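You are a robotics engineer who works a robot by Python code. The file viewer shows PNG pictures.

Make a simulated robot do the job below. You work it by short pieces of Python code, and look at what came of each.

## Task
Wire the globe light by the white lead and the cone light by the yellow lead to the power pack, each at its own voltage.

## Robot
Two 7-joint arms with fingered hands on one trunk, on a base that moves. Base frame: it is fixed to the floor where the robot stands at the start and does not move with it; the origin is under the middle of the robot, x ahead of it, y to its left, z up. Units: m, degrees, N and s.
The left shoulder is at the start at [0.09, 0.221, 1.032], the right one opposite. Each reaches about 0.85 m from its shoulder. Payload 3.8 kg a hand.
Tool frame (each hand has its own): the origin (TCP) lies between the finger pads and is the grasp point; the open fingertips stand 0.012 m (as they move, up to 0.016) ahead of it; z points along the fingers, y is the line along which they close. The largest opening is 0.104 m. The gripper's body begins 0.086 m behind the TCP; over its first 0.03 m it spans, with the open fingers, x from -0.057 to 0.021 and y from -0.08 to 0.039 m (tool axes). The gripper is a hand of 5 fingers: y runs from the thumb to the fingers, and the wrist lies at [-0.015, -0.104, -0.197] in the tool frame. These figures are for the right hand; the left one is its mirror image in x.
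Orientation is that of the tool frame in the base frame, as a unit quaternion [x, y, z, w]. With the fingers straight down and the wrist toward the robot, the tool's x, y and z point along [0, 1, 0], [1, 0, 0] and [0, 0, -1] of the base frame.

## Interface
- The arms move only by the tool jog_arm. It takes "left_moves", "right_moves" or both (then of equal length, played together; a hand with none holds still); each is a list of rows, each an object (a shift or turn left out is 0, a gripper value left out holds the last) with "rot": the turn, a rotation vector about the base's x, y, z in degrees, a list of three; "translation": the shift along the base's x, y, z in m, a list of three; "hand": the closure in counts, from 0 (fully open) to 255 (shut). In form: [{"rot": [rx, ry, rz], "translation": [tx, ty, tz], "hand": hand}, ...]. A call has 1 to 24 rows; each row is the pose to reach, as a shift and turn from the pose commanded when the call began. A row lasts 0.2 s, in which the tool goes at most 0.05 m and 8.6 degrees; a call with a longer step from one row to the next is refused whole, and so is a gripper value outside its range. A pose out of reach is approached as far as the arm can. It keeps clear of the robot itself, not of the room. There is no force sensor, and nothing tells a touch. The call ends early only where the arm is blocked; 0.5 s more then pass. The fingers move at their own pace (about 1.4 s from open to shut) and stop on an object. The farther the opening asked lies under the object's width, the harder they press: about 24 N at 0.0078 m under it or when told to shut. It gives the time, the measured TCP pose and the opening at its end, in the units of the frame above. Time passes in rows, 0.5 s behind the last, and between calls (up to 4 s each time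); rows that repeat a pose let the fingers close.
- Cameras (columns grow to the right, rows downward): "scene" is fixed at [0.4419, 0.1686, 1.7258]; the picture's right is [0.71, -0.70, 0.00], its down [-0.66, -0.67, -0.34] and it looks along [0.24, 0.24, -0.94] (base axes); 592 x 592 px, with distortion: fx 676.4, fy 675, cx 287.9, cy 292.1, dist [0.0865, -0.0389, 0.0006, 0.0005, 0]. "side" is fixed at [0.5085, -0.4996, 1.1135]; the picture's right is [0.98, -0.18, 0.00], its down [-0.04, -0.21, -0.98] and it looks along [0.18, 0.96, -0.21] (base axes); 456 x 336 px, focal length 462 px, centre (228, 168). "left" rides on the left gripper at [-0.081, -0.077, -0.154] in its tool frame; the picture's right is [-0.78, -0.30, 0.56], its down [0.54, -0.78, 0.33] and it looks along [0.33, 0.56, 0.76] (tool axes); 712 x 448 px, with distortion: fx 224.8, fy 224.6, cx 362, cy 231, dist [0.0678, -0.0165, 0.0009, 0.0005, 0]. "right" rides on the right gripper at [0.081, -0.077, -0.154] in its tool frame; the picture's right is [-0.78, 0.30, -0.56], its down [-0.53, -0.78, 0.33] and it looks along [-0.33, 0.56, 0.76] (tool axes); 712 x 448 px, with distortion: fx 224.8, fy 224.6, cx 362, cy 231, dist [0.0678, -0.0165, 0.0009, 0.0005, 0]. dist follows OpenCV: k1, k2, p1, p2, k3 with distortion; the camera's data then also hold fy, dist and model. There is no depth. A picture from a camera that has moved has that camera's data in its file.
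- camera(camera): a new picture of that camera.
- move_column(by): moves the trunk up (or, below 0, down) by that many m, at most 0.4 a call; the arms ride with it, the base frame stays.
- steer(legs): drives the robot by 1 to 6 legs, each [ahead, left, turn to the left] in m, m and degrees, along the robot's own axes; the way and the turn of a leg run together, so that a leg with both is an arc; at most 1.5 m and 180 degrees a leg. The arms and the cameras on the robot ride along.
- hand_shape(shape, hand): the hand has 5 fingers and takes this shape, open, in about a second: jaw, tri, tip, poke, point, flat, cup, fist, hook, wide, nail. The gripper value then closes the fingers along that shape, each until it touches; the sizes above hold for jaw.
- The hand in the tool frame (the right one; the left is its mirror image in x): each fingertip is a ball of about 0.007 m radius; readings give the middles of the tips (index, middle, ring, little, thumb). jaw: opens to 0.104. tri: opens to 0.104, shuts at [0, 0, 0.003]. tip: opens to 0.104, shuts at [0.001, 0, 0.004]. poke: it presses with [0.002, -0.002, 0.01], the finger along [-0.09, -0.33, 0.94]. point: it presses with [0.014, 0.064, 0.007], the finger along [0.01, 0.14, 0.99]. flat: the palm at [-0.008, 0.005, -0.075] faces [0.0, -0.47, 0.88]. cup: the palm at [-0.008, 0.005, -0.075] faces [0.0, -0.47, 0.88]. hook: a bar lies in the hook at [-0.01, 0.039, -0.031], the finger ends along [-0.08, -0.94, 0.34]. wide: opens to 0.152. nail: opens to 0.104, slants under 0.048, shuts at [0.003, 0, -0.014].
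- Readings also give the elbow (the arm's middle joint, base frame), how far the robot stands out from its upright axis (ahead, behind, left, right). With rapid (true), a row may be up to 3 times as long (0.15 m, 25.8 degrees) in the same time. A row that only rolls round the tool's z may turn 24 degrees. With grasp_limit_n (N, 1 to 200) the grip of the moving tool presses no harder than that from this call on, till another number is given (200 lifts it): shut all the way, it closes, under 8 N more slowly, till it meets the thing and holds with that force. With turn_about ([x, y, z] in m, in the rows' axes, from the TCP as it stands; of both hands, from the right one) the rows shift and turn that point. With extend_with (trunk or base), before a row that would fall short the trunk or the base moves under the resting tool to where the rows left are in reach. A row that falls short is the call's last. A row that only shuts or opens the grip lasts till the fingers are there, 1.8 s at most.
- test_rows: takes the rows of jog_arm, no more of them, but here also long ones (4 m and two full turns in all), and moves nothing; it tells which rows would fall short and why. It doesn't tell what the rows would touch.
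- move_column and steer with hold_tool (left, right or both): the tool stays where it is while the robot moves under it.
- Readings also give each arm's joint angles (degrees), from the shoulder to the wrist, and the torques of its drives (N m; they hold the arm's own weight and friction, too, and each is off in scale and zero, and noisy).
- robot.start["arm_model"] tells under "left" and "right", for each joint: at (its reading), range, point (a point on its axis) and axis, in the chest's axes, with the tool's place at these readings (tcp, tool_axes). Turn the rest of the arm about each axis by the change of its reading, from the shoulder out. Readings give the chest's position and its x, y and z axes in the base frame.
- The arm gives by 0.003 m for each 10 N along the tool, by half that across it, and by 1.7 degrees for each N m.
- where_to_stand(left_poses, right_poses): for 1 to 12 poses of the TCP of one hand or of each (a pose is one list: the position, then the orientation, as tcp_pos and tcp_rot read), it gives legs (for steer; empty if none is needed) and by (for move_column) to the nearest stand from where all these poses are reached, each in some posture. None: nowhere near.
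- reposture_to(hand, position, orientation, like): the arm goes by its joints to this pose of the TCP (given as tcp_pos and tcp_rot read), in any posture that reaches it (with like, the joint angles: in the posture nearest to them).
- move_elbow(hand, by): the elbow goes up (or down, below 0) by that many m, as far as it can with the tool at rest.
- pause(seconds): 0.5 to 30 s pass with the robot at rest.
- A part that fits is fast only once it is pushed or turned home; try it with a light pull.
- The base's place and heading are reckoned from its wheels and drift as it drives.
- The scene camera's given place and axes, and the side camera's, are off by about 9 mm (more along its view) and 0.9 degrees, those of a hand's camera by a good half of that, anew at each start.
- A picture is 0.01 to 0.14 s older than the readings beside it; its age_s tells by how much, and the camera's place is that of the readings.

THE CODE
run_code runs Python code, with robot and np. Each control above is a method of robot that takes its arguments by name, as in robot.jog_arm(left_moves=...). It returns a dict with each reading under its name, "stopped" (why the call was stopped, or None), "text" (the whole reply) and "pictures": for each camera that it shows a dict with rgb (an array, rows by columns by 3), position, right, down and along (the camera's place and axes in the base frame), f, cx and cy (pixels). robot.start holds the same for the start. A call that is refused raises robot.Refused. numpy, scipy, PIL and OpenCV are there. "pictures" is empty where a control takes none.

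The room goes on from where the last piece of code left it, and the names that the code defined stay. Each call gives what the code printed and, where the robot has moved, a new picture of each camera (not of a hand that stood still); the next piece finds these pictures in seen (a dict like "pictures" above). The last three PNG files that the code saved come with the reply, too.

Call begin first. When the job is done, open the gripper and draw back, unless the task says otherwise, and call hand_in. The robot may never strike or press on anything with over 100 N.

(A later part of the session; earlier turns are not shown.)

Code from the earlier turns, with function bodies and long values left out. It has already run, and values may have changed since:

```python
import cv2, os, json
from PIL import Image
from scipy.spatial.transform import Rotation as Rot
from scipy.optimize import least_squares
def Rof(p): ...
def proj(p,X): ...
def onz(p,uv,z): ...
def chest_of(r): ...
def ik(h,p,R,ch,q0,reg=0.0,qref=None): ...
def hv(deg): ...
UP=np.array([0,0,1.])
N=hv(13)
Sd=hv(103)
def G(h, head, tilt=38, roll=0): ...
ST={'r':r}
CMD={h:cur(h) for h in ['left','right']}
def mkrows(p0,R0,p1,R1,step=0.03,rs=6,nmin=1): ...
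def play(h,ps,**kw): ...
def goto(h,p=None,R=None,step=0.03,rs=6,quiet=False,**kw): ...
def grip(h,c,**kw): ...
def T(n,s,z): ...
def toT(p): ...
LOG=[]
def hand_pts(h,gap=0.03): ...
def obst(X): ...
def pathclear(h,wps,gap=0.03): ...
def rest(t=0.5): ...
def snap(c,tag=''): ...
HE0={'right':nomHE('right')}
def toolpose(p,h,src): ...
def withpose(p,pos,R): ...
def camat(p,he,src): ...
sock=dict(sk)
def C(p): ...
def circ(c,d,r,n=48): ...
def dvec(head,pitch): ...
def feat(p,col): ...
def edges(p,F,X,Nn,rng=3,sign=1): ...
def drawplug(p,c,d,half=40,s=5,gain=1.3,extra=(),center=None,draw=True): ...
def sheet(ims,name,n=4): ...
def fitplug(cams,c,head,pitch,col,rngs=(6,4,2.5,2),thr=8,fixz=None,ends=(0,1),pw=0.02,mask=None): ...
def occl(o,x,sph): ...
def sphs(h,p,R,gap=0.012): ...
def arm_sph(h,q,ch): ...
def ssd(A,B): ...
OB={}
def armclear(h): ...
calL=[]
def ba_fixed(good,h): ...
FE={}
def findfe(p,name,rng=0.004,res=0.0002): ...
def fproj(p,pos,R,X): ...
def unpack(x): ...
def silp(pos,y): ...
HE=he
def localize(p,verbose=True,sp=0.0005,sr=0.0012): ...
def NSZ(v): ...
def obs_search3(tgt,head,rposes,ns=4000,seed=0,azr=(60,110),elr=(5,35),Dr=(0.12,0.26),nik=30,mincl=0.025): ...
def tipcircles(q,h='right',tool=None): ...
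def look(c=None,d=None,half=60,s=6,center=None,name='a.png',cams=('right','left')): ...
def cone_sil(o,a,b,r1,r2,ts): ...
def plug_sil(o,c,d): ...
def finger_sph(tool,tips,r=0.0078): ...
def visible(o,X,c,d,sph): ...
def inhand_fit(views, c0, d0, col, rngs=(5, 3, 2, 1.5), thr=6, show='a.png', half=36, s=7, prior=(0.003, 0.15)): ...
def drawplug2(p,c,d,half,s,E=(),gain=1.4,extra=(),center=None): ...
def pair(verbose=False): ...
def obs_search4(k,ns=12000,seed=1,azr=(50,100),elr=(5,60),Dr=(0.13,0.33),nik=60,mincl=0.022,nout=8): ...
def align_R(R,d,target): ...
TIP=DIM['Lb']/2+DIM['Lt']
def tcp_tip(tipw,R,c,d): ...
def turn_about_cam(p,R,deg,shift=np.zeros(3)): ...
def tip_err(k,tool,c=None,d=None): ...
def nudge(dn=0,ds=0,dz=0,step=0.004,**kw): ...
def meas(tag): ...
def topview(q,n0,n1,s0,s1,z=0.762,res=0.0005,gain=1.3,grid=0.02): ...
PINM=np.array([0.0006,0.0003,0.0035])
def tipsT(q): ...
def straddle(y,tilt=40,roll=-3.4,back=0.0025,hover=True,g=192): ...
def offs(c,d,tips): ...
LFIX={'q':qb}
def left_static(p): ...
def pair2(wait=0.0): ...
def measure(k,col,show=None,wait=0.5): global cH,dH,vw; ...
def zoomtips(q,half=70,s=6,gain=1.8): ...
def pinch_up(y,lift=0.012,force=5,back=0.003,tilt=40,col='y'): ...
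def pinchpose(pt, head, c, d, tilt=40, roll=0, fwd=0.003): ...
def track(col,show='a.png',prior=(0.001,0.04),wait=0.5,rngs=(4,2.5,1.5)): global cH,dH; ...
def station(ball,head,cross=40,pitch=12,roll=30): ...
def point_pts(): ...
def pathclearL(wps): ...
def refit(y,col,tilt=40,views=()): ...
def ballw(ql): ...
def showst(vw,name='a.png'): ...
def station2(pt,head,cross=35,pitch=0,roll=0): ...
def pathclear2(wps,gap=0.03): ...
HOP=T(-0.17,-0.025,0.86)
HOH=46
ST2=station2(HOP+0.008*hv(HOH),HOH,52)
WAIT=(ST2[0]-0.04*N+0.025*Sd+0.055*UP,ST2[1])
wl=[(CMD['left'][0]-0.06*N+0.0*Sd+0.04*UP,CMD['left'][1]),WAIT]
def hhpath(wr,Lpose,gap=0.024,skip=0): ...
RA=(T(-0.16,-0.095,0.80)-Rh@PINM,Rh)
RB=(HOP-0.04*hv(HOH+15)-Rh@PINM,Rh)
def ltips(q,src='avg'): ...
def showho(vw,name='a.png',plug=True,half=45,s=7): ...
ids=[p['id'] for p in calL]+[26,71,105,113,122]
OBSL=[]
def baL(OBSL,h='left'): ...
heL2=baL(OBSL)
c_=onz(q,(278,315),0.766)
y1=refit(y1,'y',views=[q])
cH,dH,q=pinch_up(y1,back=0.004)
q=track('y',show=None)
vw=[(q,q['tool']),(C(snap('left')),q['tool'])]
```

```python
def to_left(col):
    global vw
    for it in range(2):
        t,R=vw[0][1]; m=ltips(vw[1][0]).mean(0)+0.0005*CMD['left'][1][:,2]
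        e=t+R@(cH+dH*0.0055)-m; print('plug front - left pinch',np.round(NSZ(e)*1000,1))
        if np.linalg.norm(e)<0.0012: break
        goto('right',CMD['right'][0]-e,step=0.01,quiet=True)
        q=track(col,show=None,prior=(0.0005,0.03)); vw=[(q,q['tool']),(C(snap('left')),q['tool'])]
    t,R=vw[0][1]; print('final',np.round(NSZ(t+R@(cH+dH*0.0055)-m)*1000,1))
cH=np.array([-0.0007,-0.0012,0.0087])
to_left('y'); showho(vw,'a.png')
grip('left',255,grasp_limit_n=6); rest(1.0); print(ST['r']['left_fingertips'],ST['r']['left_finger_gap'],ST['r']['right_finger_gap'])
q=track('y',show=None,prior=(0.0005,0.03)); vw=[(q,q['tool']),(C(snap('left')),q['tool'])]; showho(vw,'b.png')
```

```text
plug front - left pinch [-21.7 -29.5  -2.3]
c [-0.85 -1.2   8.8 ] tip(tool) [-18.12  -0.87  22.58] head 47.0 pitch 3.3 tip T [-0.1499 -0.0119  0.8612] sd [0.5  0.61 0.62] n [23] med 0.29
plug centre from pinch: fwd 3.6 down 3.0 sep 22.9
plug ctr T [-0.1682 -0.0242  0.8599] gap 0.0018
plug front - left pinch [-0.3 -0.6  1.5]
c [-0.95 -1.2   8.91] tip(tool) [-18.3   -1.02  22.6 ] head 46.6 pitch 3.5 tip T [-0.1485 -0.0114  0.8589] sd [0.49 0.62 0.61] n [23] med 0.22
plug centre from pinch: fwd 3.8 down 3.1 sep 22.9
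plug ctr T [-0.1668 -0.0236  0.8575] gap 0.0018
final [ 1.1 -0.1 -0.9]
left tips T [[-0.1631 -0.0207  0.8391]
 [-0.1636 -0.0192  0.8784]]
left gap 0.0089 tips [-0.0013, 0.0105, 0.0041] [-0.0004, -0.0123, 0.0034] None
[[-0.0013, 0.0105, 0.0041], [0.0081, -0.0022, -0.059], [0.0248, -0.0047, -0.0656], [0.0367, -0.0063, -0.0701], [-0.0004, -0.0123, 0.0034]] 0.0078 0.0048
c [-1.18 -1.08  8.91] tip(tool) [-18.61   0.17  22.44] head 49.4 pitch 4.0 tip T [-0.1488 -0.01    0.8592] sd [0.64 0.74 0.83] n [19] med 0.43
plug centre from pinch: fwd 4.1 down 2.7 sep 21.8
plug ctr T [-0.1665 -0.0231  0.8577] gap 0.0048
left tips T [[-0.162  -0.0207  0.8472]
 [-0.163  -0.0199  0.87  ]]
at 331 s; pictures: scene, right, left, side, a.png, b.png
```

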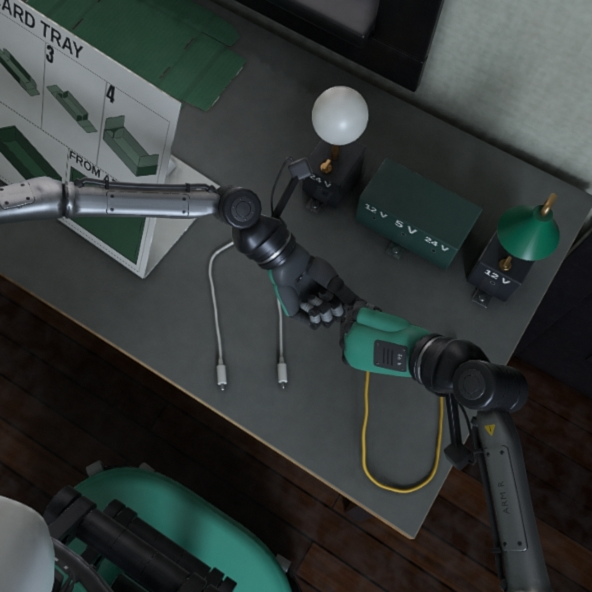

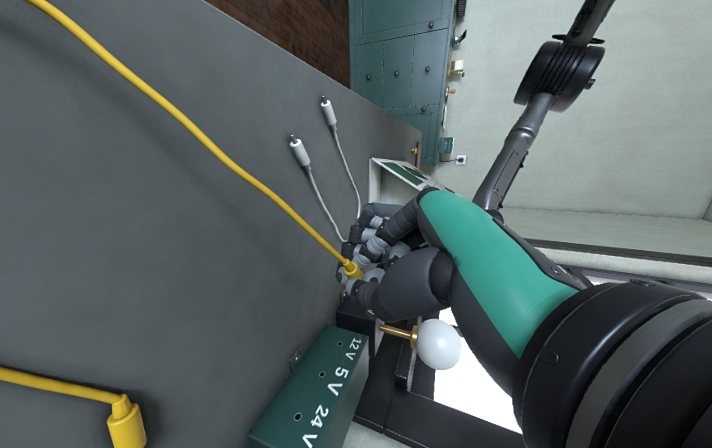

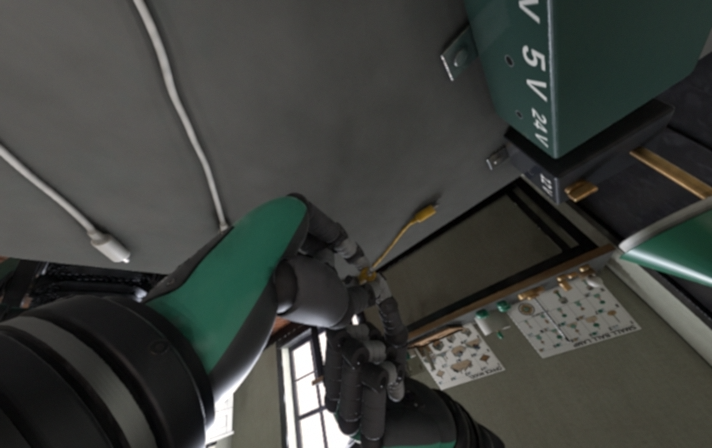

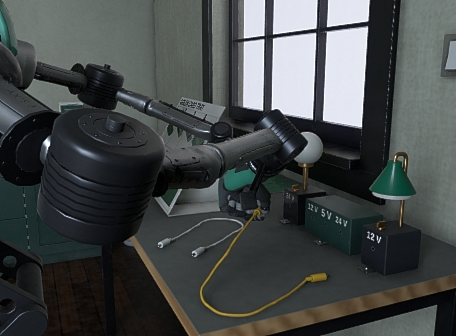

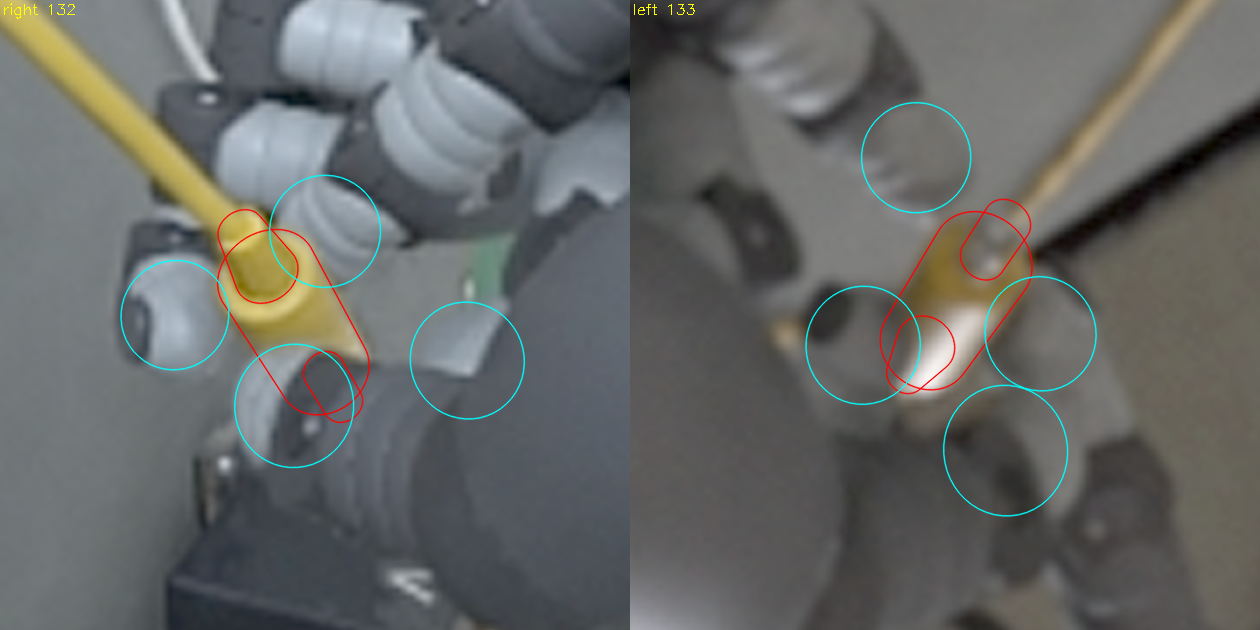

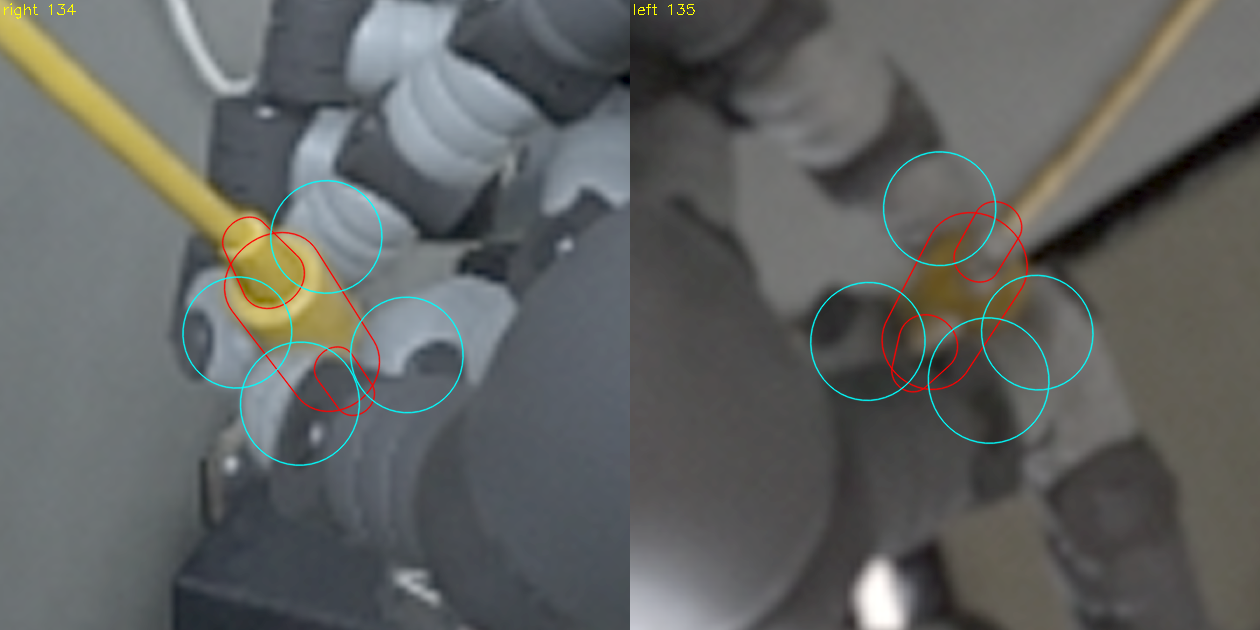

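```python
PINC=np.array([0.0003,0.0,0.0038])   # pinch middle when closed
def regrip(col,fwd=0.003,deep=0.0007,force=7):
    global cH,dH,vw
    grip('right',204); q=track(col,show=None,prior=(0.0006,0.08),rngs=(5,3,2)); print('left gap',ST['r']['left_finger_gap'],ST['r']['left_fingertips'][0],ST['r']['left_fingertips'][4])
    ims=[]
    for it in range(3):
        t,R=q['tool']; cw=t+R@cH; dw=R@dH; ims.append(drawplug2(q,cw,dw,36,7,extra=tipcircles(q,tool=q['tool'])))
        e=t+R@PINC-(cw-dw*fwd-UP*deep); print('pinch - aim',np.round(NSZ(e)*1000,1))
        if np.linalg.norm(e)<0.0009 and abs(e[2])<0.0006: break
        if it==2: break
        goto('right',CMD['right'][0]-e,step=0.002,quiet=True); rest(); q=localize(snap('right'),False); t,R=q['tool']
        cH,dH=inhand_fit([(q,q['tool'])],R.T@(cw-t),R.T@dw,col,show=None,prior=(0.0005,0.04),rngs=(3,2,1.5))
    grip('right',255,grasp_limit_n=force); q=track(col,show=None,prior=(0.0006,0.05),wait=1.0); t,R=q['tool']
    ims.append(drawplug2(q,t+R@cH,R@dH,36,7,extra=tipcircles(q,tool=q['tool']))); sheet(ims,'a.png',4); print(q['right_tips'][[0,4]])
regrip('y')
```

```text
right gap 0.0211 tips [0.0003, 0.0174, 0.0045] [0.0008, -0.0189, 0.0027] None
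c [-1.91  0.11  9.07] tip(tool) [-19.55   1.14  22.34] head 48.9 pitch 4.8 tip T [-0.1487 -0.009   0.8597] sd [0.48 0.67 0.44] n [32] med 0.6
plug centre from pinch: fwd 5.9 down 3.0 sep 35.9
plug ctr T [-0.1665 -0.0219  0.8579] gap 0.0211
left gap 0.0078 [-0.0013, 0.0105, 0.0041] [-0.0004, -0.0123, 0.0034]
pinch - aim [-1.8 -1.2  3.4]
c [-3.61  0.39  7.36] tip(tool) [-21.11   0.82  20.85] head 47.3 pitch 4.2 tip T [-0.1476 -0.0089  0.8601] sd [0.37 0.5  0.38] n [35] med 0.58
pinch - aim [-1.7 -1.5  1. ]
c [-4.06  0.09  5.27] tip(tool) [-22.13   0.31  17.99] head 46.7 pitch 6.7 tip T [-0.1477 -0.0089  0.8608] sd [0.38 0.5  0.44] n [35] med 0.52
pinch - aim [-1.  -0.7 -0.8]
right gap 0.0068 tips [0.0009, 0.0098, 0.0042] [0.0001, -0.0116, 0.0032] None
c [-3.88  0.62  5.26] tip(tool) [-22.     0.46  17.92] head 45.7 pitch 6.9 tip T [-0.1477 -0.009   0.8607] sd [0.69 1.01 1.03] n [20] med 0.35
plug centre from pinch: fwd 5.2 down -1.4 sep 21.6
plug ctr T [-0.1661 -0.0209  0.8581] gap 0.0058
[[ 0.0022  0.0099  0.0036]
 [ 0.0001 -0.0116  0.0032]]
at 338 s; pictures: scene, right, left, side
```

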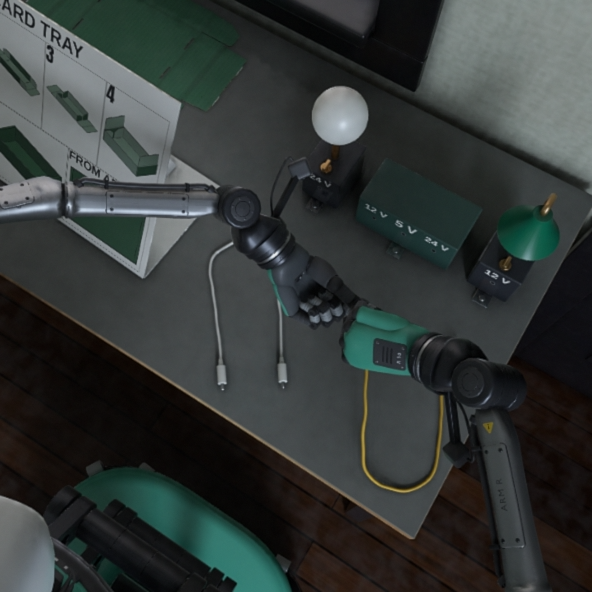

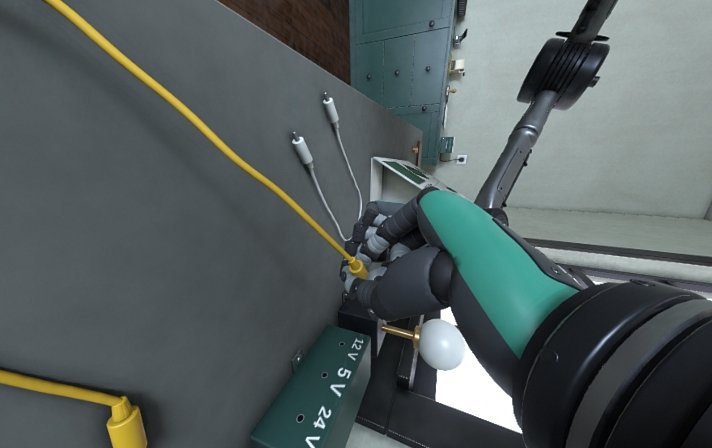

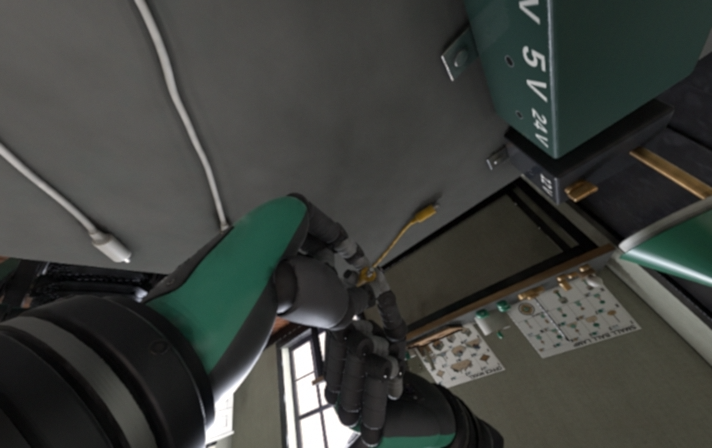

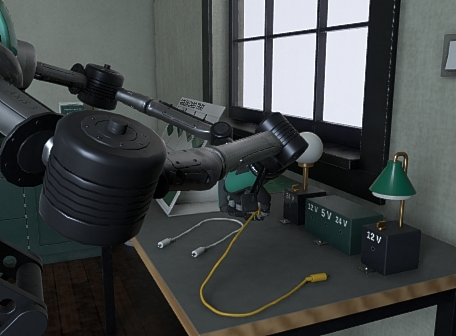

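```python
def sheet(ims,name,n=4):
    ims=list(ims)
    while len(ims)%n and len(ims)>n: ims.append(ims[0]*0)
    im=np.vstack([np.hstack(ims[i:i+n]) for i in range(0,len(ims),n)])
    if im.shape[1]>1900: im=cv2.resize(im,None,fx=1900/im.shape[1],fy=1900/im.shape[1],interpolation=cv2.INTER_AREA)
    Image.fromarray(im).save(name)
grip('left',190)
goto('right',CMD['right'][0]-0.04*hv(HOH+15),step=0.008,quiet=True)
r=robot.jog_arm(right_moves=[{'translation':[0,0,0]}]*3,grasp_limit_n=12); ST['r']=r
goto('right',CMD['right'][0]-0.035*UP+0.03*N-0.015*Sd,step=0.012,quiet=True)
q=track('y',show=None,prior=(0.0006,0.05))
def loc_loose(p,rng=0.008):
    q=C(p); o=[(nm,findfe(q,nm,rng)) for nm in FE]; o=[(nm,x[0]) for nm,x in o if x]
    t,R=toolpose(p,p['cam'],'avg'); e=HE[p['cam']]
    if not o: q['tool']=(t,R); return q
    X=np.array([FE[nm][0] for nm,_ in o]); uv=np.array([u for _,u in o])
    def un(d): return t+d[:3],Rot.from_rotvec(d[3:]).as_matrix()@R
    def f(d):
        t2,R2=un(d); return np.r_[(fproj(p,t2+R2@e[0],R2@e[1],X)-uv).ravel()/0.12,d[:3]/0.001,d[3:]/0.002]
    s=least_squares(f,np.zeros(6),x_scale=0.001,loss='soft_l1'); t2,R2=un(s.x); q=withpose(p,t2+R2@e[0],R2@e[1]); q['tool']=(t2,R2)
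    print('loc',p['cam'],len(o),np.round(s.x*1000,2)); return q
ql=loc_loose(snap('left')); vwH=[(q,q['tool']),(ql,q['tool'])]
cH,dH=inhand_fit(vwH,cH,dH,'y',show='a.png',half=26,s=12); offs(cH,dH,q['right_tips'])
```

```text
left gap 0.0263 tips [-0.0005, 0.0192, 0.0039] [-0.0005, -0.0204, 0.0025] None
c [-4.21  1.5   4.93] tip(tool) [-22.25   0.43  17.64] head 43.4 pitch 6.6 tip T [-0.146  -0.0517  0.8261] sd [0.78 1.24 0.95] n [17] med 0.29
plug centre from pinch: fwd 4.8 down -1.7 sep 19.8
plug ctr T [-0.1649 -0.0628  0.8235] gap 0.0059
loc left 6 [ 1.13  1.62  0.58  0.69 -0.22  0.07]
c [-2.89 -0.53  1.8 ] tip(tool) [-20.76  -1.42  14.77] head 43.8 pitch 5.8 tip T [-0.1475 -0.0549  0.8272] sd [0.28 0.31 0.24] n [23, 24] med 0.42
plug centre from pinch: fwd 2.0 down -3.6 sep 19.8
at 344 s; pictures: scene, right, left, side, a.png
```

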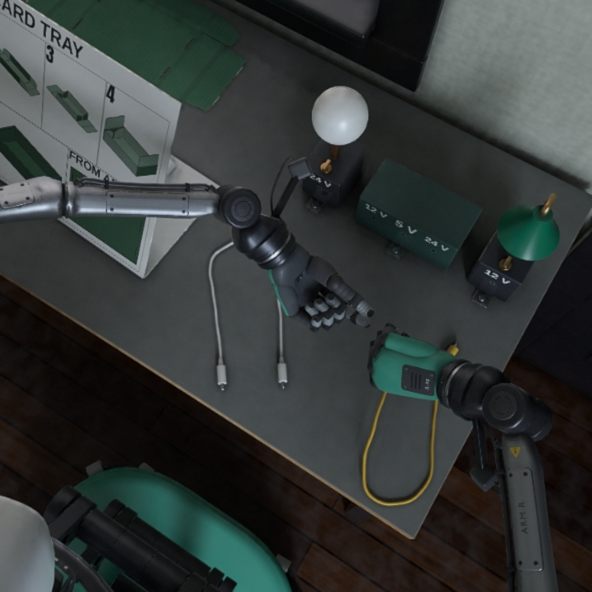

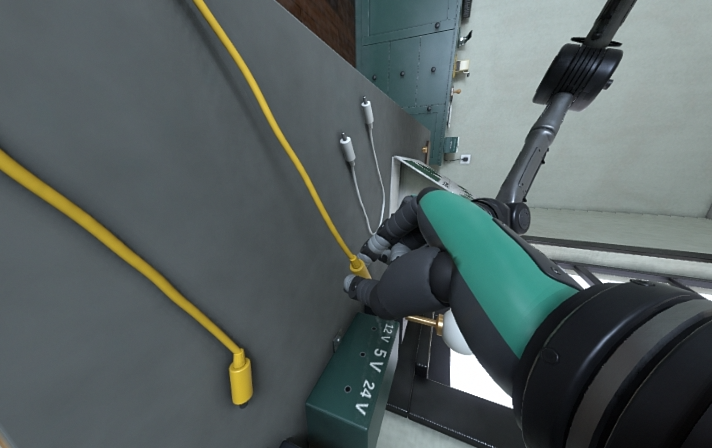

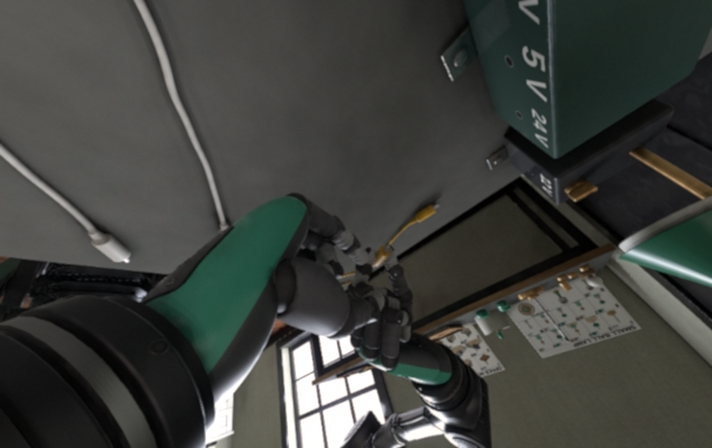

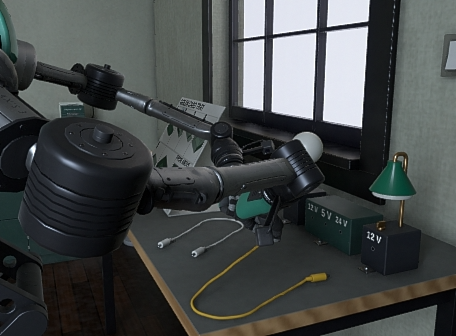

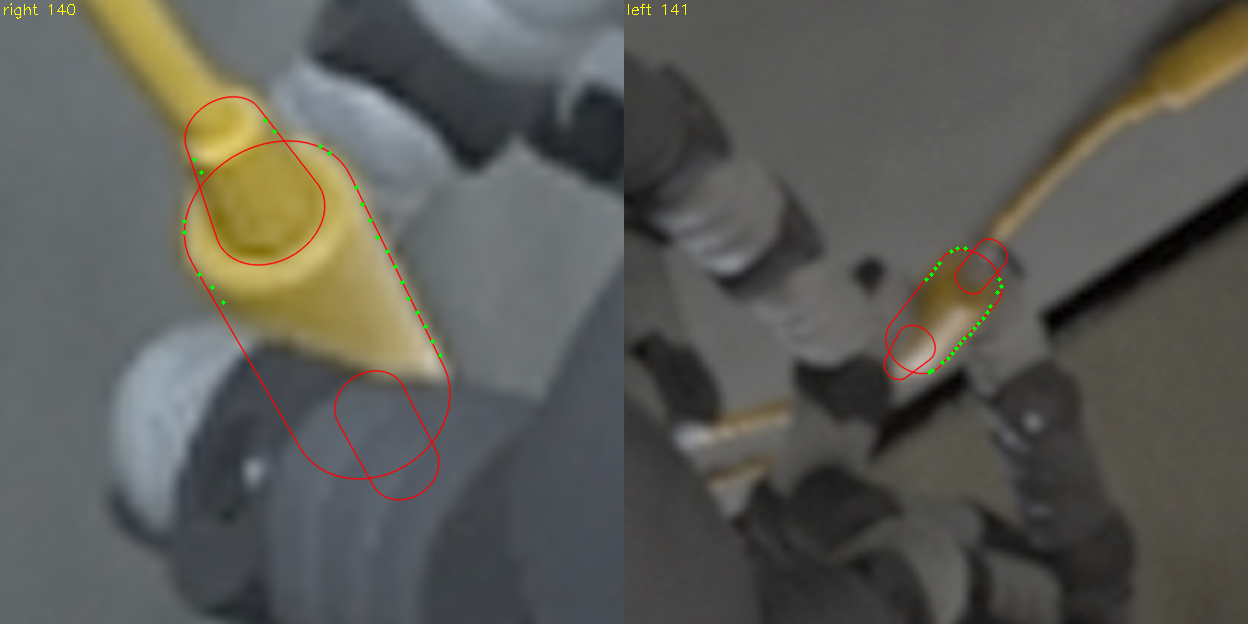

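```python
def inhand_fit(views,c0,d0,col,rngs=(5,3,2,1.5),thr=6,show='a.png',half=36,s=7,prior=(0.003,0.15),ymid=None,depth_sd=None,quiet=False):
    u0,v0=np.cross(d0,[0,1.,0]),np.array([0,1.,0]); nv=len(views); x=np.zeros(5+nv)
    rayd=c0-HE['right'][0]; rayd/=np.linalg.norm(rayd)
    def un(x):
        d=d0+x[3]*u0+x[4]*v0; return c0+x[:3],d/np.linalg.norm(d)
    Fs=[feat(q,col) for q,_ in views]
    for rg in rngs:
        c,d=un(x); Es=[]
        for (q,(t,R)),F in zip(views,Fs):
            X,Nn=plug_sil(q['position'],t+R@c,R@d); E,n2,g=edges(q,F,X,Nn,rng=rg*(1.5 if q['cam']=='left' else 1))
            Es.append((E,n2,(g>thr)&visible(q['position'],X,t+R@c,R@d,finger_sph((t,R),q['right_tips']))))
        def f(y):
            c,d=un(y); out=[]
            for (q,(t,R)),(E,n2,ok),b in zip(views,Es,y[5:]):
                X,_=plug_sil(q['position'],t+R@c,R@d); r_=((((fproj(q,q['position'],Rof(q),X)-E)*n2).sum(1))[ok]+b)/0.3
                out.append(np.sign(r_)*np.sqrt(np.log1p(r_**2)))
            ex=[]
            if ymid is not None: ex.append((c[1]-d[1]*0.003-ymid)/0.0004)
            if depth_sd: ex.append(y[:3]@rayd/depth_sd)
            return np.r_[np.concatenate(out),y[:3]/prior[0],y[3:5]/prior[1],y[5:]/0.3,ex]
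        so=least_squares(f,x,x_scale=[1e-3]*3+[.03,.03]+[0.3]*nv); x=so.x
    c,d=un(x); cov=np.linalg.inv(so.jac.T@so.jac)[:5,:5]; R=views[0][1][1]
    J=np.c_[np.eye(3),u0*0.022,v0*0.022]; Tn=np.stack([N,Sd,UP])@R; sdt=np.sqrt(np.diag(Tn@J@cov@J.T@Tn.T))
    dw=R@d; tipw=views[0][1][0]+R@(c+d*TIP); INFO['n']=[int(e[2].sum()) for e in Es]; INFO['sd']=sdt
    if not quiet: print('c',np.round(c*1000,2),'tip(tool)',np.round((c+d*TIP)*1000,2),'head %.1f pitch %.1f'%(np.degrees(np.arctan2(dw[1],dw[0])),np.degrees(np.arcsin(dw[2]))),'sd',np.round(sdt*1000,2),'bias',np.round(x[5:],2),' n',INFO['n'],'med',np.median(np.abs(so.fun)).round(2))
    if show:
        ims=[]
        for (q,(t,R)),(E,n2,ok) in zip(views,Es):
            k=1 if q['cam']=='right' or np.linalg.norm(q['position']-t)>0.17 else 2
            ims.append(drawplug2(q,t+R@c,R@d,half*k,s/k,E[ok]))
        sheet(ims,show,4 if len(ims)>3 else len(ims))
    return c,d
INFO={}
def track(col,show='a.png',prior=(0.002,0.05),wait=0.5,rngs=(4,2.5,1.5),held=True):
    global cH,dH
    if wait: rest(wait)
    q=localize(snap('right'),False); tp=q['right_tips']
    cH,dH=inhand_fit([(q,q['tool'])],cH,dH,col,show=show,prior=prior,rngs=rngs,ymid=(tp[0][1]+tp[4][1])/2 if held else None,depth_sd=0.0007 if held else 0.0001); offs(cH,dH,tp)
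    return q
c_,d_=inhand_fit(vwH,cH,dH,'y',show=None); offs(c_,d_,vwH[0][0]['right_tips']); print(vwH[0][0]['right_tips'][[0,4]])
q=track('y',show=None)
Rh2=align_R(CMD['right'][1],dH,dvec(HOH,0)); print('tilt',np.degrees(np.arccos(-Rh2[2,2])))
goto('right',HOP-0.04*hv(HOH+15)-Rh2@PINM,Rh2,step=0.012,quiet=True); grip('left',195)
q=track('y',show=None); vw=[(q,q['tool']),(C(snap('left')),q['tool'])]
to_left('y'); showho(vw,'a.png')
```

```text
c [-2.87 -0.5   1.72] tip(tool) [-20.73  -1.38  14.7 ] head 43.8 pitch 5.8 sd [0.27 0.27 0.24] bias [-0.1  -0.03]  n [23, 24] med 0.34
plug centre from pinch: fwd 1.9 down -3.6 sep 19.8
[[ 0.0009  0.0087  0.0038]
 [ 0.0008 -0.0111  0.0032]]
c [-3.95 -0.85  0.42] tip(tool) [-22.32   0.46  12.64] head 49.6 pitch 8.2 sd [0.49 0.59 0.56] bias [-0.06]  n [23] med 0.37
plug centre from pinch: fwd 1.8 down -4.5 sep 21.0
tilt 33.654156941103835
left gap 0.0243 tips [-0.0012, 0.0185, 0.0038] [0.0001, -0.0205, 0.0024] None
c [-3.39 -0.24  1.15] tip(tool) [-21.8    1.01  13.31] head 45.8 pitch 0.2 sd [0.46 0.54 0.52] bias [-0.07]  n [22] med 0.23
plug centre from pinch: fwd 1.5 down -5.0 sep 20.7
plug front - left pinch [-24.8 -33.1   6.4]
c [-3.07  0.53  0.77] tip(tool) [-21.34   0.44  13.2 ] head 42.3 pitch -0.6 sd [0.43 0.48 0.52] bias [-0.12]  n [23] med 0.41
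plug centre from pinch: fwd 2.0 down -5.4 sep 20.3
plug front - left pinch [-2.3  1.4 -1.1]
c [-2.88  0.35  0.75] tip(tool) [-21.41   0.38  12.79] head 42.6 pitch 0.6 sd [0.41 0.46 0.49] bias [-0.07]  n [24] med 0.26
plug centre from pinch: fwd 2.0 down -4.7 sep 20.7
final [-0.1 -0.1  0. ]
left tips T [[-0.1621 -0.0201  0.8394]
 [-0.1634 -0.0185  0.8784]]
at 350 s; pictures: scene, right, side, a.png
```

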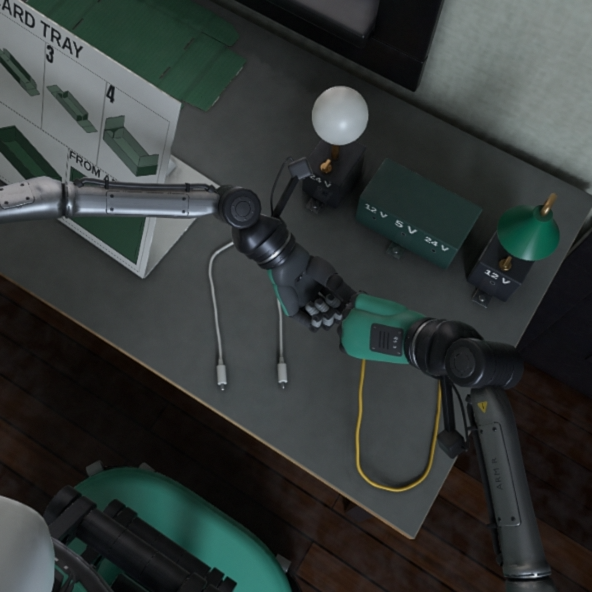

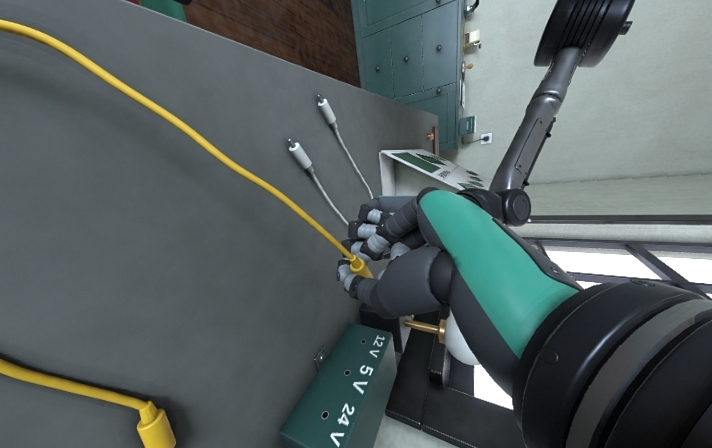

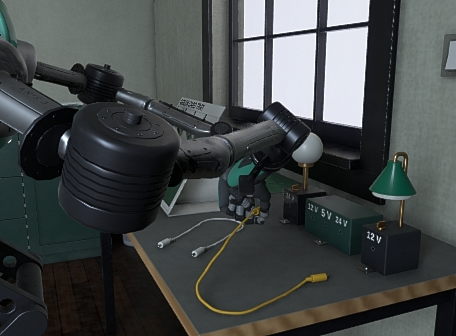

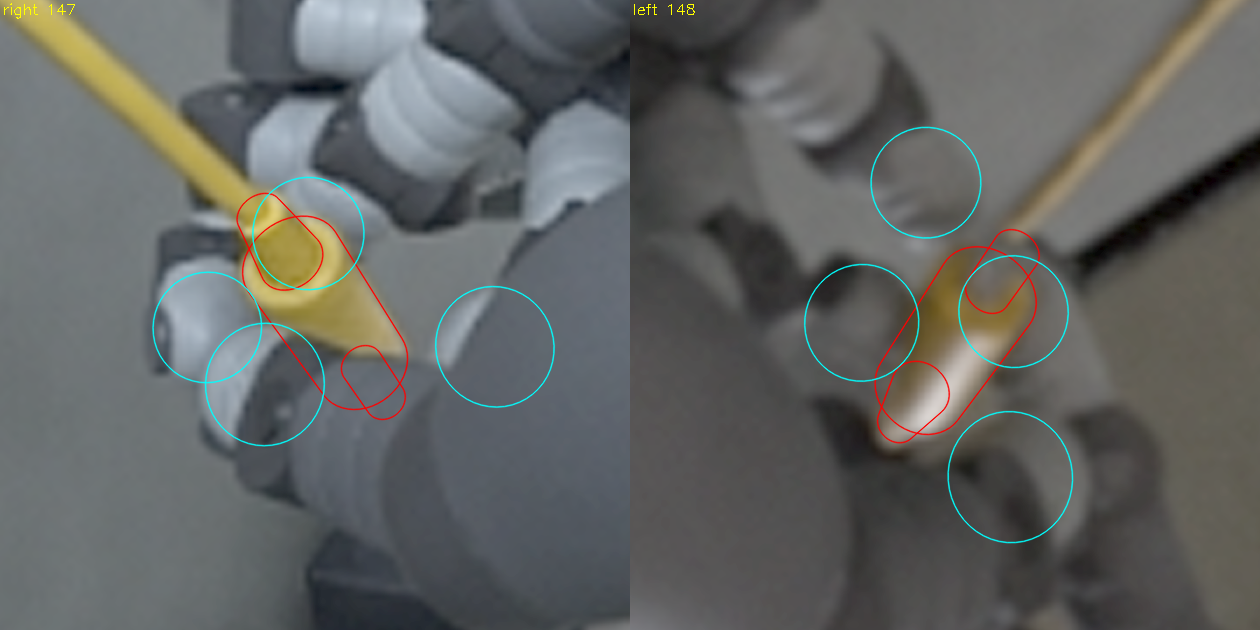

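```python
goto('right',CMD['right'][0]-0.002*hv(HOH),quiet=True)
grip('left',255,grasp_limit_n=6); rest(1.0); print(ST['r']['left_fingertips'][0],ST['r']['left_fingertips'][4],ST['r']['left_finger_gap'])
q=track('y',show=None,wait=0)
def regrip(col,fwd=0.003,deep=0.0002,force=7,tilt=42):
    global cH,dH,vw
    grip('right',204); q=track(col,show=None,rngs=(5,3,2),held=False); print('left gap',ST['r']['left_finger_gap'],ST['r']['left_fingertips'][0],ST['r']['left_fingertips'][4])
    ims=[]
    for it in range(4):
        t,R=q['tool']; cw=t+R@cH; dw=R@dH; ims.append(drawplug2(q,cw,dw,30,7,extra=tipcircles(q,tool=q['tool'])))
        aim=cw-dw*fwd-UP*deep; e=t+R@PINC-aim; print('pinch - aim',np.round(NSZ(e)*1000,1))
        if it>0 and np.linalg.norm(e)<0.0012 and abs(e[2])<0.0005: break
        if it==3: break
        R0=CMD['right'][1]; Rn=R0
        if it==0: Rn=G('right',np.degrees(np.arctan2(dw[1],dw[0])),tilt+np.degrees(np.arcsin(dw[2])),-2)
        goto('right',CMD['right'][0]+R0@PINC-e-Rn@PINC,Rn,step=0.002,rs=3,quiet=True); rest(); q=localize(snap('right'),False); t,R=q['tool']
        cH,dH=inhand_fit([(q,q['tool'])],R.T@(cw-t),R.T@dw,col,show=None,prior=(0.001,0.04),rngs=(3,2,1.5),depth_sd=0.0001)
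    grip('right',255,grasp_limit_n=force); q=track(col,show=None,wait=1.0); t,R=q['tool']
    ims.append(drawplug2(q,t+R@cH,R@dH,30,7,extra=tipcircles(q,tool=q['tool']))); sheet(ims,'a.png',5); print(q['right_tips'][[0,4]])
if ST['r']['left_finger_gap']<0.013: regrip('y')
```

```text
left gap 0.0062 tips [-0.002, 0.0101, 0.0047] [0.0002, -0.0127, 0.0029] None
[-0.0017, 0.0083, 0.0037] [0.0002, -0.0123, 0.0026] 0.0075
c [-3.73  0.41 -0.59] tip(tool) [-22.42   0.38  11.21] head 42.4 pitch 1.4 sd [0.74 0.76 0.99] bias [-0.08]  n [21] med 0.28
plug centre from pinch: fwd 2.4 down -6.3 sep 18.6
right gap 0.021 tips [0.0005, 0.0171, 0.0041] [0.0, -0.0181, 0.0032] None
c [-3.65  0.15 -0.4 ] tip(tool) [-22.59   0.28  10.98] head 42.9 pitch 2.6 sd [0.16 0.27 0.37] bias [-0.18]  n [37] med 0.3
plug centre from pinch: fwd 1.3 down -5.5 sep 35.2
left gap 0.0067 [-0.0017, 0.0083, 0.0037] [-0.0008, -0.014, 0.0029]
pinch - aim [ 1.9  0.9 -5.4]
c [-2.22 -0.74  5.69] tip(tool) [-18.37  -0.32  20.76] head 43.6 pitch 1.7 sd [0.18 0.3  0.3 ] bias [-0.27]  n [33] med 0.32
pinch - aim [-0.5  0.6 -0.1]
right gap 0.0106 tips [0.0012, 0.0099, 0.004] [-0.0001, -0.0136, 0.0025] None
c [-2.66 -1.46  5.24] tip(tool) [-18.46  -1.7   20.68] head 41.9 pitch 0.2 sd [0.87 0.92 0.76] bias [-0.09]  n [21] med 0.5
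plug centre from pinch: fwd 3.7 down -0.8 sep 23.6
[[ 0.0012  0.0099  0.004 ]
 [-0.0001 -0.0136  0.0025]]
at 360 s; pictures: scene, right, left, side, a.png
```

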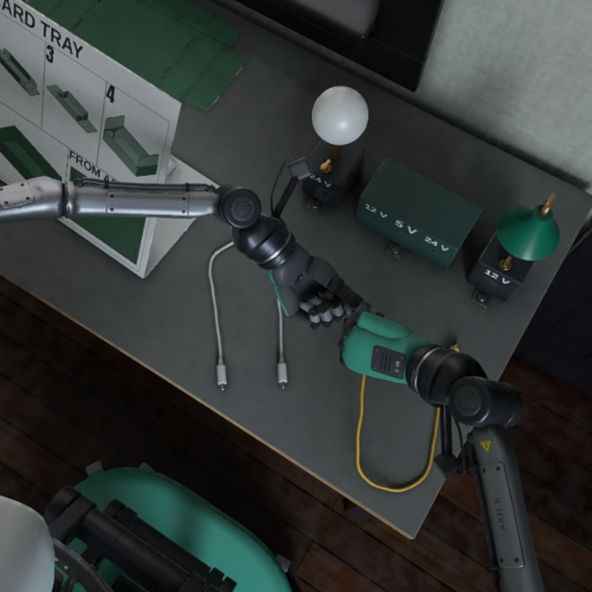

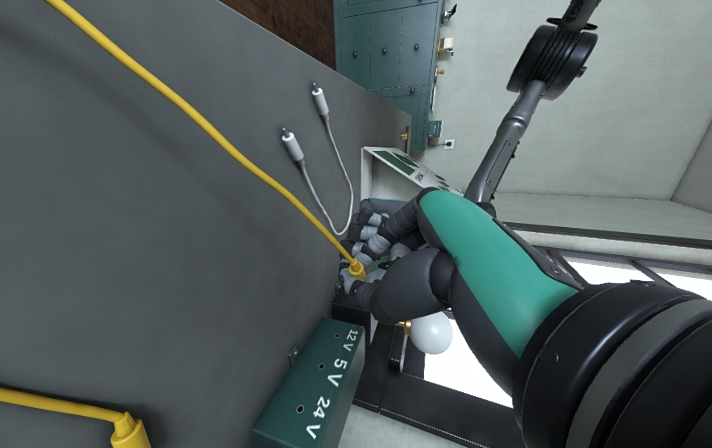

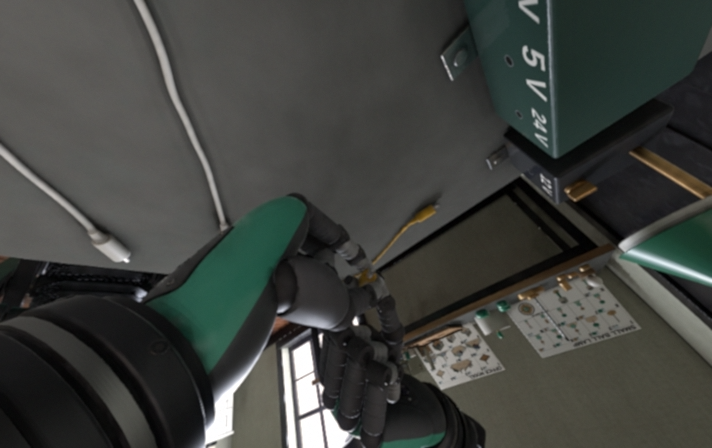

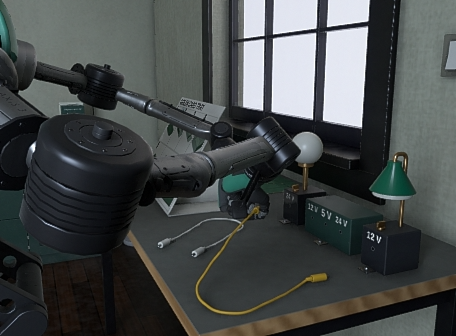

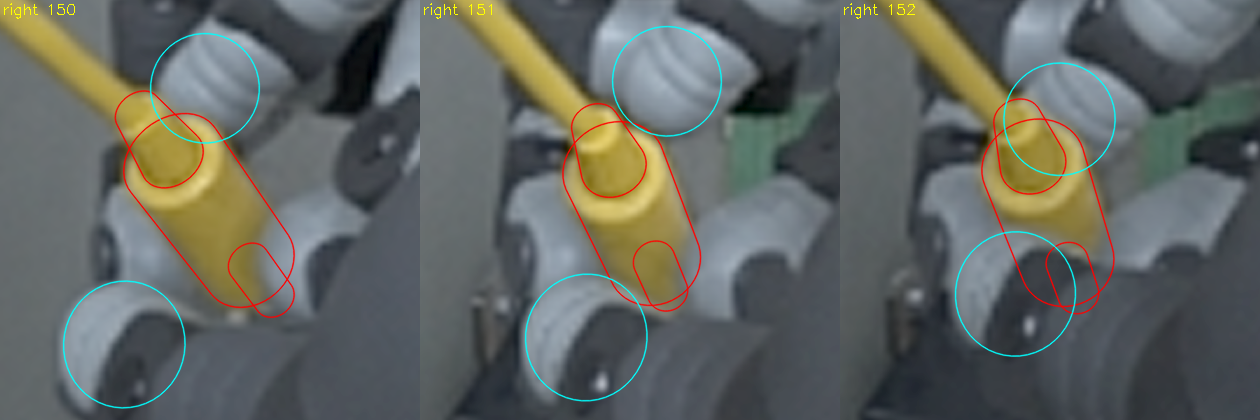

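```python
CH_NOM=np.array([-0.002,-0.001,0.0055])
def obs_search5(k,ns=15000,seed=2,maxturn=85,mincl=0.025,nout=5):
    rng=np.random.default_rng(seed); ch=chest_of(ST['r']); Rr=G('right',13,42); tgt=sock[k]-0.03*N
    RS=[sphs('right',sock[k]-d*N-Rr@CH_NOM,Rr) for d in (0.012,0.028,0.07)]
    RA_=(np.vstack([x[0] for x in RS]),np.concatenate([x[1] for x in RS])); cand=[]; K_=LOG[122]
    lq,lr=hand_pts('left',0.024)
    for i in range(ns):
        D=rng.uniform(0.14,0.33);az=np.radians(rng.uniform(20,95));el=np.radians(rng.uniform(3,45))
        w=(-N*np.cos(az)+Sd*np.sin(az))*np.cos(el)+UP*np.sin(el); o=tgt+D*w
        rv=rng.normal(size=3); rv*=np.radians(maxturn)*rng.uniform()**0.4/np.linalg.norm(rv); R=Rot.from_rotvec(rv).as_matrix()@ST2[1]
        v=(R@HE['left'][1]).T@(-w)
        if v[2]<0.5 or abs(v[0]/v[2])>1.15 or abs(v[1]/v[2])>0.68: continue
        p=o-R@HE['left'][0]; S_=(p+lq@R.T,lr); own=(S_[0][:-2],S_[1][:-2])
        if occl(o,tgt,own)<0.015: continue
        hh=ssd(S_,RA_)
        if hh<mincl: continue
        cl=min(float((vv-S_[1]).min()) for vv in obst(S_[0]).values())
        if cl<mincl: continue
        if min(vv.min() for vv in obst(tgt+np.linspace(0.02,D,14)[:,None]*w).values())<0.004: continue
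        vis=[occl(o,sock[k]-0.025*N+N*a+UP*b,(RS[1][0],RS[1][1]*0.9))>0 for a in (-0.022,-0.014,-0.01,0.009,0.012,0.018) for b in (-0.005,0.005)]
        cand.append((D*v[2]**1.2-0.012*np.sum(vis)+0.0005*np.degrees(np.linalg.norm(rv)),D,np.degrees(az),np.degrees(el),np.sum(vis),np.degrees(np.linalg.norm(rv)),cl,hh,p,R))
    cand.sort(key=lambda c:c[0]); out=[]
    for c in cand[:40]:
        q,e,m=ik('left',c[8],c[9],ch,np.array(ST['r']['left_joint angles'],float))
        if e<0.05 and m>10:
            A=arm_sph('left',q,ch); acl=min(float((vv-A[1]).min()) for vv in obst(A[0]).values())
            if acl>0.025: out.append(c+(q,m,acl))
        if len(out)>=nout: break
    print(k,len(cand),'candidates')
    for c in out: print(np.round(c[:8],3),'tcp',toT(c[8]),'cam',toT(c[8]+c[9]@HE['left'][0]),np.round(c[10]),round(c[11]),round(c[12],3))
    return out
for k in ['p12','cone','p24','globe']: OB[k]=obs_search5(k,ns=40000)
```

```text
p12 94 candidates
[ 0.091  0.245 56.067 40.77   6.    12.404  0.032  0.049] tcp [-0.2228  0.0714  0.8528] cam [-0.134   0.2048  0.96  ] [ 75.  44. -85.  97. 103. -51. 128.] 44 0.076
[ 0.098  0.274 44.781 30.353  5.    11.962  0.032  0.057] tcp [-0.2635  0.0604  0.848 ] cam [-0.1984  0.2176  0.9386] [ 76.  51. -95. 111.  97. -32. 140.] 32 0.12
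[ 0.112  0.234 53.913 44.573  5.    18.782  0.034  0.032] tcp [-0.205   0.0598  0.8394] cam [-0.1285  0.1854  0.964 ] [ 82.  40. -93.  96.  97. -48. 136.] 36 0.078
[ 0.117  0.264 40.492 14.377  6.    45.508  0.03   0.027] tcp [-0.2223  0.0248  0.8545] cam [-0.2252  0.2172  0.8657] [  83.   43. -111.  108.  134.    0.  141.] 30 0.115
[ 0.119  0.273 37.867 43.313  8.    23.829  0.056  0.026] tcp [-0.2208  0.0286  0.8639] cam [-0.1873  0.1728  0.9873] [ 52.  39. -64. 109.  61. -50. 148.] 24 0.128
cone 603 candidates
[ 0.035  0.211 70.621 42.146  8.    20.957  0.029  0.045] tcp [-0.2117 -0.0951  0.8375] cam [-0.0822  0.0031  0.9412] [ 75.   4. -80.  57. 102. -69. 119.] 27 0.128
[ 0.041  0.24  66.001  5.544 10.    41.99   0.032  0.056] tcp [-0.2107 -0.0892  0.8825] cam [-0.1277  0.0743  0.8231] [ 48.  12. -59.  65. 134. -54. 104.] 30 0.073
[ 0.064  0.209 84.321 36.393  6.    21.008  0.043  0.037] tcp [-0.1944 -0.0849  0.8617] cam [-0.047   0.0228  0.9236] [ 74.  -2. -72.  38. 113. -80. 105.] 21 0.106
[ 0.067  0.235 73.656 12.097  8.    32.821  0.036  0.045] tcp [-0.1984 -0.0832  0.8806] cam [-0.0951  0.0764  0.8492] [ 55.  11. -63.  59. 131. -60. 104.] 33 0.067
[ 0.067  0.234 79.372  9.245  9.    66.459  0.041  0.045] tcp [-0.1385 -0.0682  0.9383] cam [-0.0729  0.0824  0.8374] [ 61.  -4. -40.  33. 125. -84. 136.] 19 0.061
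p24 352 candidates
[ 0.035  0.211 70.621 42.146  8.    20.957  0.029  0.045] tcp [-0.2118 -0.0001  0.8376] cam [-0.0823  0.0981  0.9413] [ 80.  21. -89.  71. 114. -66. 115.] 44 0.068
[ 0.064  0.209 84.321 36.393  6.    21.008  0.025  0.037] tcp [-0.1945  0.0101  0.8619] cam [-0.0471  0.1179  0.9237] [ 79.  17. -87.  55. 130. -77. 101.] 34 0.03
[ 0.086  0.231 66.476 42.468  6.    25.408  0.043  0.036] tcp [-0.203  -0.0114  0.8449] cam [-0.0983  0.1067  0.9556] [ 88.  22. -97.  79. 111. -58. 141.] 31 0.099
[ 0.091  0.245 56.067 40.77   6.    12.404  0.042  0.049] tcp [-0.2228 -0.0287  0.8527] cam [-0.134   0.1047  0.9599] [ 79.  28. -90.  90.  99. -47. 139.] 33 0.109
[ 0.093  0.269 70.886 42.433  8.    27.337  0.035  0.072] tcp [-0.2063  0.0567  0.8468] cam [-0.0955  0.1386  0.9816] [ 84.  32. -92.  83. 107. -62. 110.] 53 0.056
globe 23 candidates
[ 0.138  0.316 45.171 37.474  6.    15.805  0.033  0.085] tcp [-0.2691  0.1812  0.8789] cam [-0.2074  0.3241  0.9926] [ 67.  70. -78. 118. 102. -45. 124.] 26 0.159
[ 0.151  0.32  33.478  9.549  7.    78.441  0.046  0.044] tcp [-0.235   0.1669  0.9546] cam [-0.2935  0.32    0.8532] [ -3.  40. -16. 121. 128. -27. 135.] 23 0.129
[ 0.181  0.327 43.127 19.111  6.    58.196  0.04   0.061] tcp [-0.2397  0.166   0.8897] cam [-0.256   0.3573  0.9072] [  87.   70. -106.  119.  131.  -22.  156.] 16 0.161
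[ 0.182  0.306 34.402  4.951  7.    79.235  0.025  0.036] tcp [-0.2139  0.1731  0.9336] cam [-0.282   0.3183  0.8266] [ -6.  20. -14. 112. 132. -26.  94.] 32 0.08
[ 0.194  0.309 37.808 31.211  8.    56.71   0.027  0.027] tcp [-0.1904  0.1721  0.8322] cam [-0.239   0.3079  0.9601] [ 10.   9. -14. 119.  19. -83. 155.] 17 0.153
at 360 s; pictures: none, as the robot has not moved
```

```python
def plan_go(k,LO):
    R0=CMD['right'][1]; Rins=align_R(G('right',13,42,0),dH,N); s0=toT(sock[k])[1]
    w=[(CMD['right'][0]-0.04*hv(HOH+15),R0)]
    w.append((tcp_tip(T(-0.09,min(-0.06,s0),0.815),Rins,cH,dH),Rins))
    w.append((tcp_tip(T(-0.03,s0,0.803),Rins,cH,dH),Rins)); w.append((tcp_tip(sock[k]-0.012*N,Rins,cH,dH),Rins))
    print('right vs station',hhpath([w[0],w[1]],ST2),'right vs watch',hhpath(w[1:],LO),{a:b for a,b in pathclear('right',w,0.012).items() if b<0.04})
    m=9
    for pp,RR in mkrows(*CMD['left'],*LO,0.01,3): m=min(m,ssd(sphs('left',pp,RR,0.024),sphs('right',*w[1],0.012)))
    print('left move vs right',round(m,3),{a:b for a,b in pathclear('left',[LO],0.024).items() if b<0.05}); return w,Rins
LO=OB['p12'][0][8:10]
w,Rins=plan_go('p12',LO)
```

```text
right vs station -0.0135 right vs watch 0.0542 {'table': 0.032, 'pack': 0.03}
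left move vs right -0.001 {'table': 0.04, 'sign': 0.023}
at 360 s; pictures: none, as the robot has not moved
```

```python
def go_pre(k,LO,col,dry=False):
    R0=CMD['right'][1]; Rins=align_R(G('right',13,42,0),dH,N); s0=toT(sock[k])[1]; Rm=align_R(G('right',35,42,0),dH,hv(35))
    w=[(CMD['right'][0]-0.04*hv(HOH+15),R0),(T(-0.15,-0.095,0.815)-Rm@cH,Rm)]
    w2=[(tcp_tip(T(-0.045,s0-0.01,0.805),Rins,cH,dH),Rins),(tcp_tip(sock[k]-0.012*N,Rins,cH,dH),Rins)]
    lw=[((ST2[0]+LO[0])/2-0.02*N,Rot.from_matrix([ST2[1],LO[1]]).mean().as_matrix()),LO]
    a=hhpath(w,ST2); b=hhpath([w[1]]+w2,LO); m=9; p0,R0_=CMD['left']
    for p_,R_ in lw:
        for pp,RR in mkrows(p0,R0_,p_,R_,0.01,3): m=min(m,ssd(sphs('left',pp,RR,0.024),sphs('right',*w[1],0.012)))
        p0,R0_=p_,R_
    cl=pathclear('left',lw,0.024); cr=pathclear('right',w+w2,0.012)
    print(a,b,round(m,3),min(cl.values()),min(cr.values()))
    if dry or min(a,b,m,min(cl.values()),min(cr.values()))<0.018: print('not run'); return False
    grip('left',190)
    play('right',mkrows(*CMD['right'],*w[0],0.01)+mkrows(*w[0],*w[1],0.015,4))
    play('left',mkrows(*CMD['left'],*lw[0],0.025)+mkrows(*lw[0],*lw[1],0.025))
    play('right',mkrows(*CMD['right'],*w2[0],0.018,4)+mkrows(*w2[0],*w2[1],0.01))
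    return True
def measure(k,col,show=None,wait=0.3,newleft=False):
    global cH,dH,vw
    if wait: rest(0.5)
    pr=snap('right'); pl=snap('left'); qr=localize(pr,False)
    if newleft: LFIX['q']=loc_loose(pl)
    ql=left_static(pl); vw=[(qr,qr['tool']),(ql,qr['tool'])]; tp=qr['right_tips']
    cH,dH=inhand_fit(vw,cH,dH,col,show=show,rngs=(3,1.5),quiet=True,half=30,s=10,ymid=(tp[0][1]+tp[4][1])/2 if newleft=='y' else None)
    t,R=qr['tool']; e=NSZ(t+R@(cH+dH*TIP)-sock[k]); dw=R@dH; v=cH-(tp[0]+tp[4])/2
    print('tip',np.round(e*1000,2),'yaw %.1f pitch %.1f'%(np.degrees(np.arctan2(dw@Sd,dw@N)),np.degrees(np.arcsin(dw[2]))),'| c',np.round(cH*1000,1),'off(n,s,z)',np.round(NSZ(R@v)*1000,1),'| arm',np.round(NSZ(t-CMD['right'][0])*1000,1),INFO['n'],np.round(INFO['sd']*1000,2),'Lres',np.round(ql['res'],2),'sep %.1f'%(np.linalg.norm(tp[0]-tp[4])*1000),'t',ST['r']['clock'])
    return e
if go_pre('p12',LO,'y'):
    e=measure('p12','y',show='a.png',newleft=True)
```

```text
0.027 0.0447 0.037 0.031 0.03
left gap 0.0275 tips [0.0003, 0.0211, 0.0039] [-0.0001, -0.0224, 0.0036] None
loc left 3 [ 0.82  1.93  0.8   1.05 -1.1  -0.41]
tip [-12.62   1.88   1.54] yaw 1.8 pitch 3.2 | c [-3.  -1.3  5. ] off(n,s,z) [3.6 0.9 1.1] | arm [-0.6  1.  -0.1] [22, 14] [0.14 0.33 0.28] Lres [-0.01  0.03] sep 22.9 t 369.0
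at 369 s; pictures: scene, right, left, side, a.png
```

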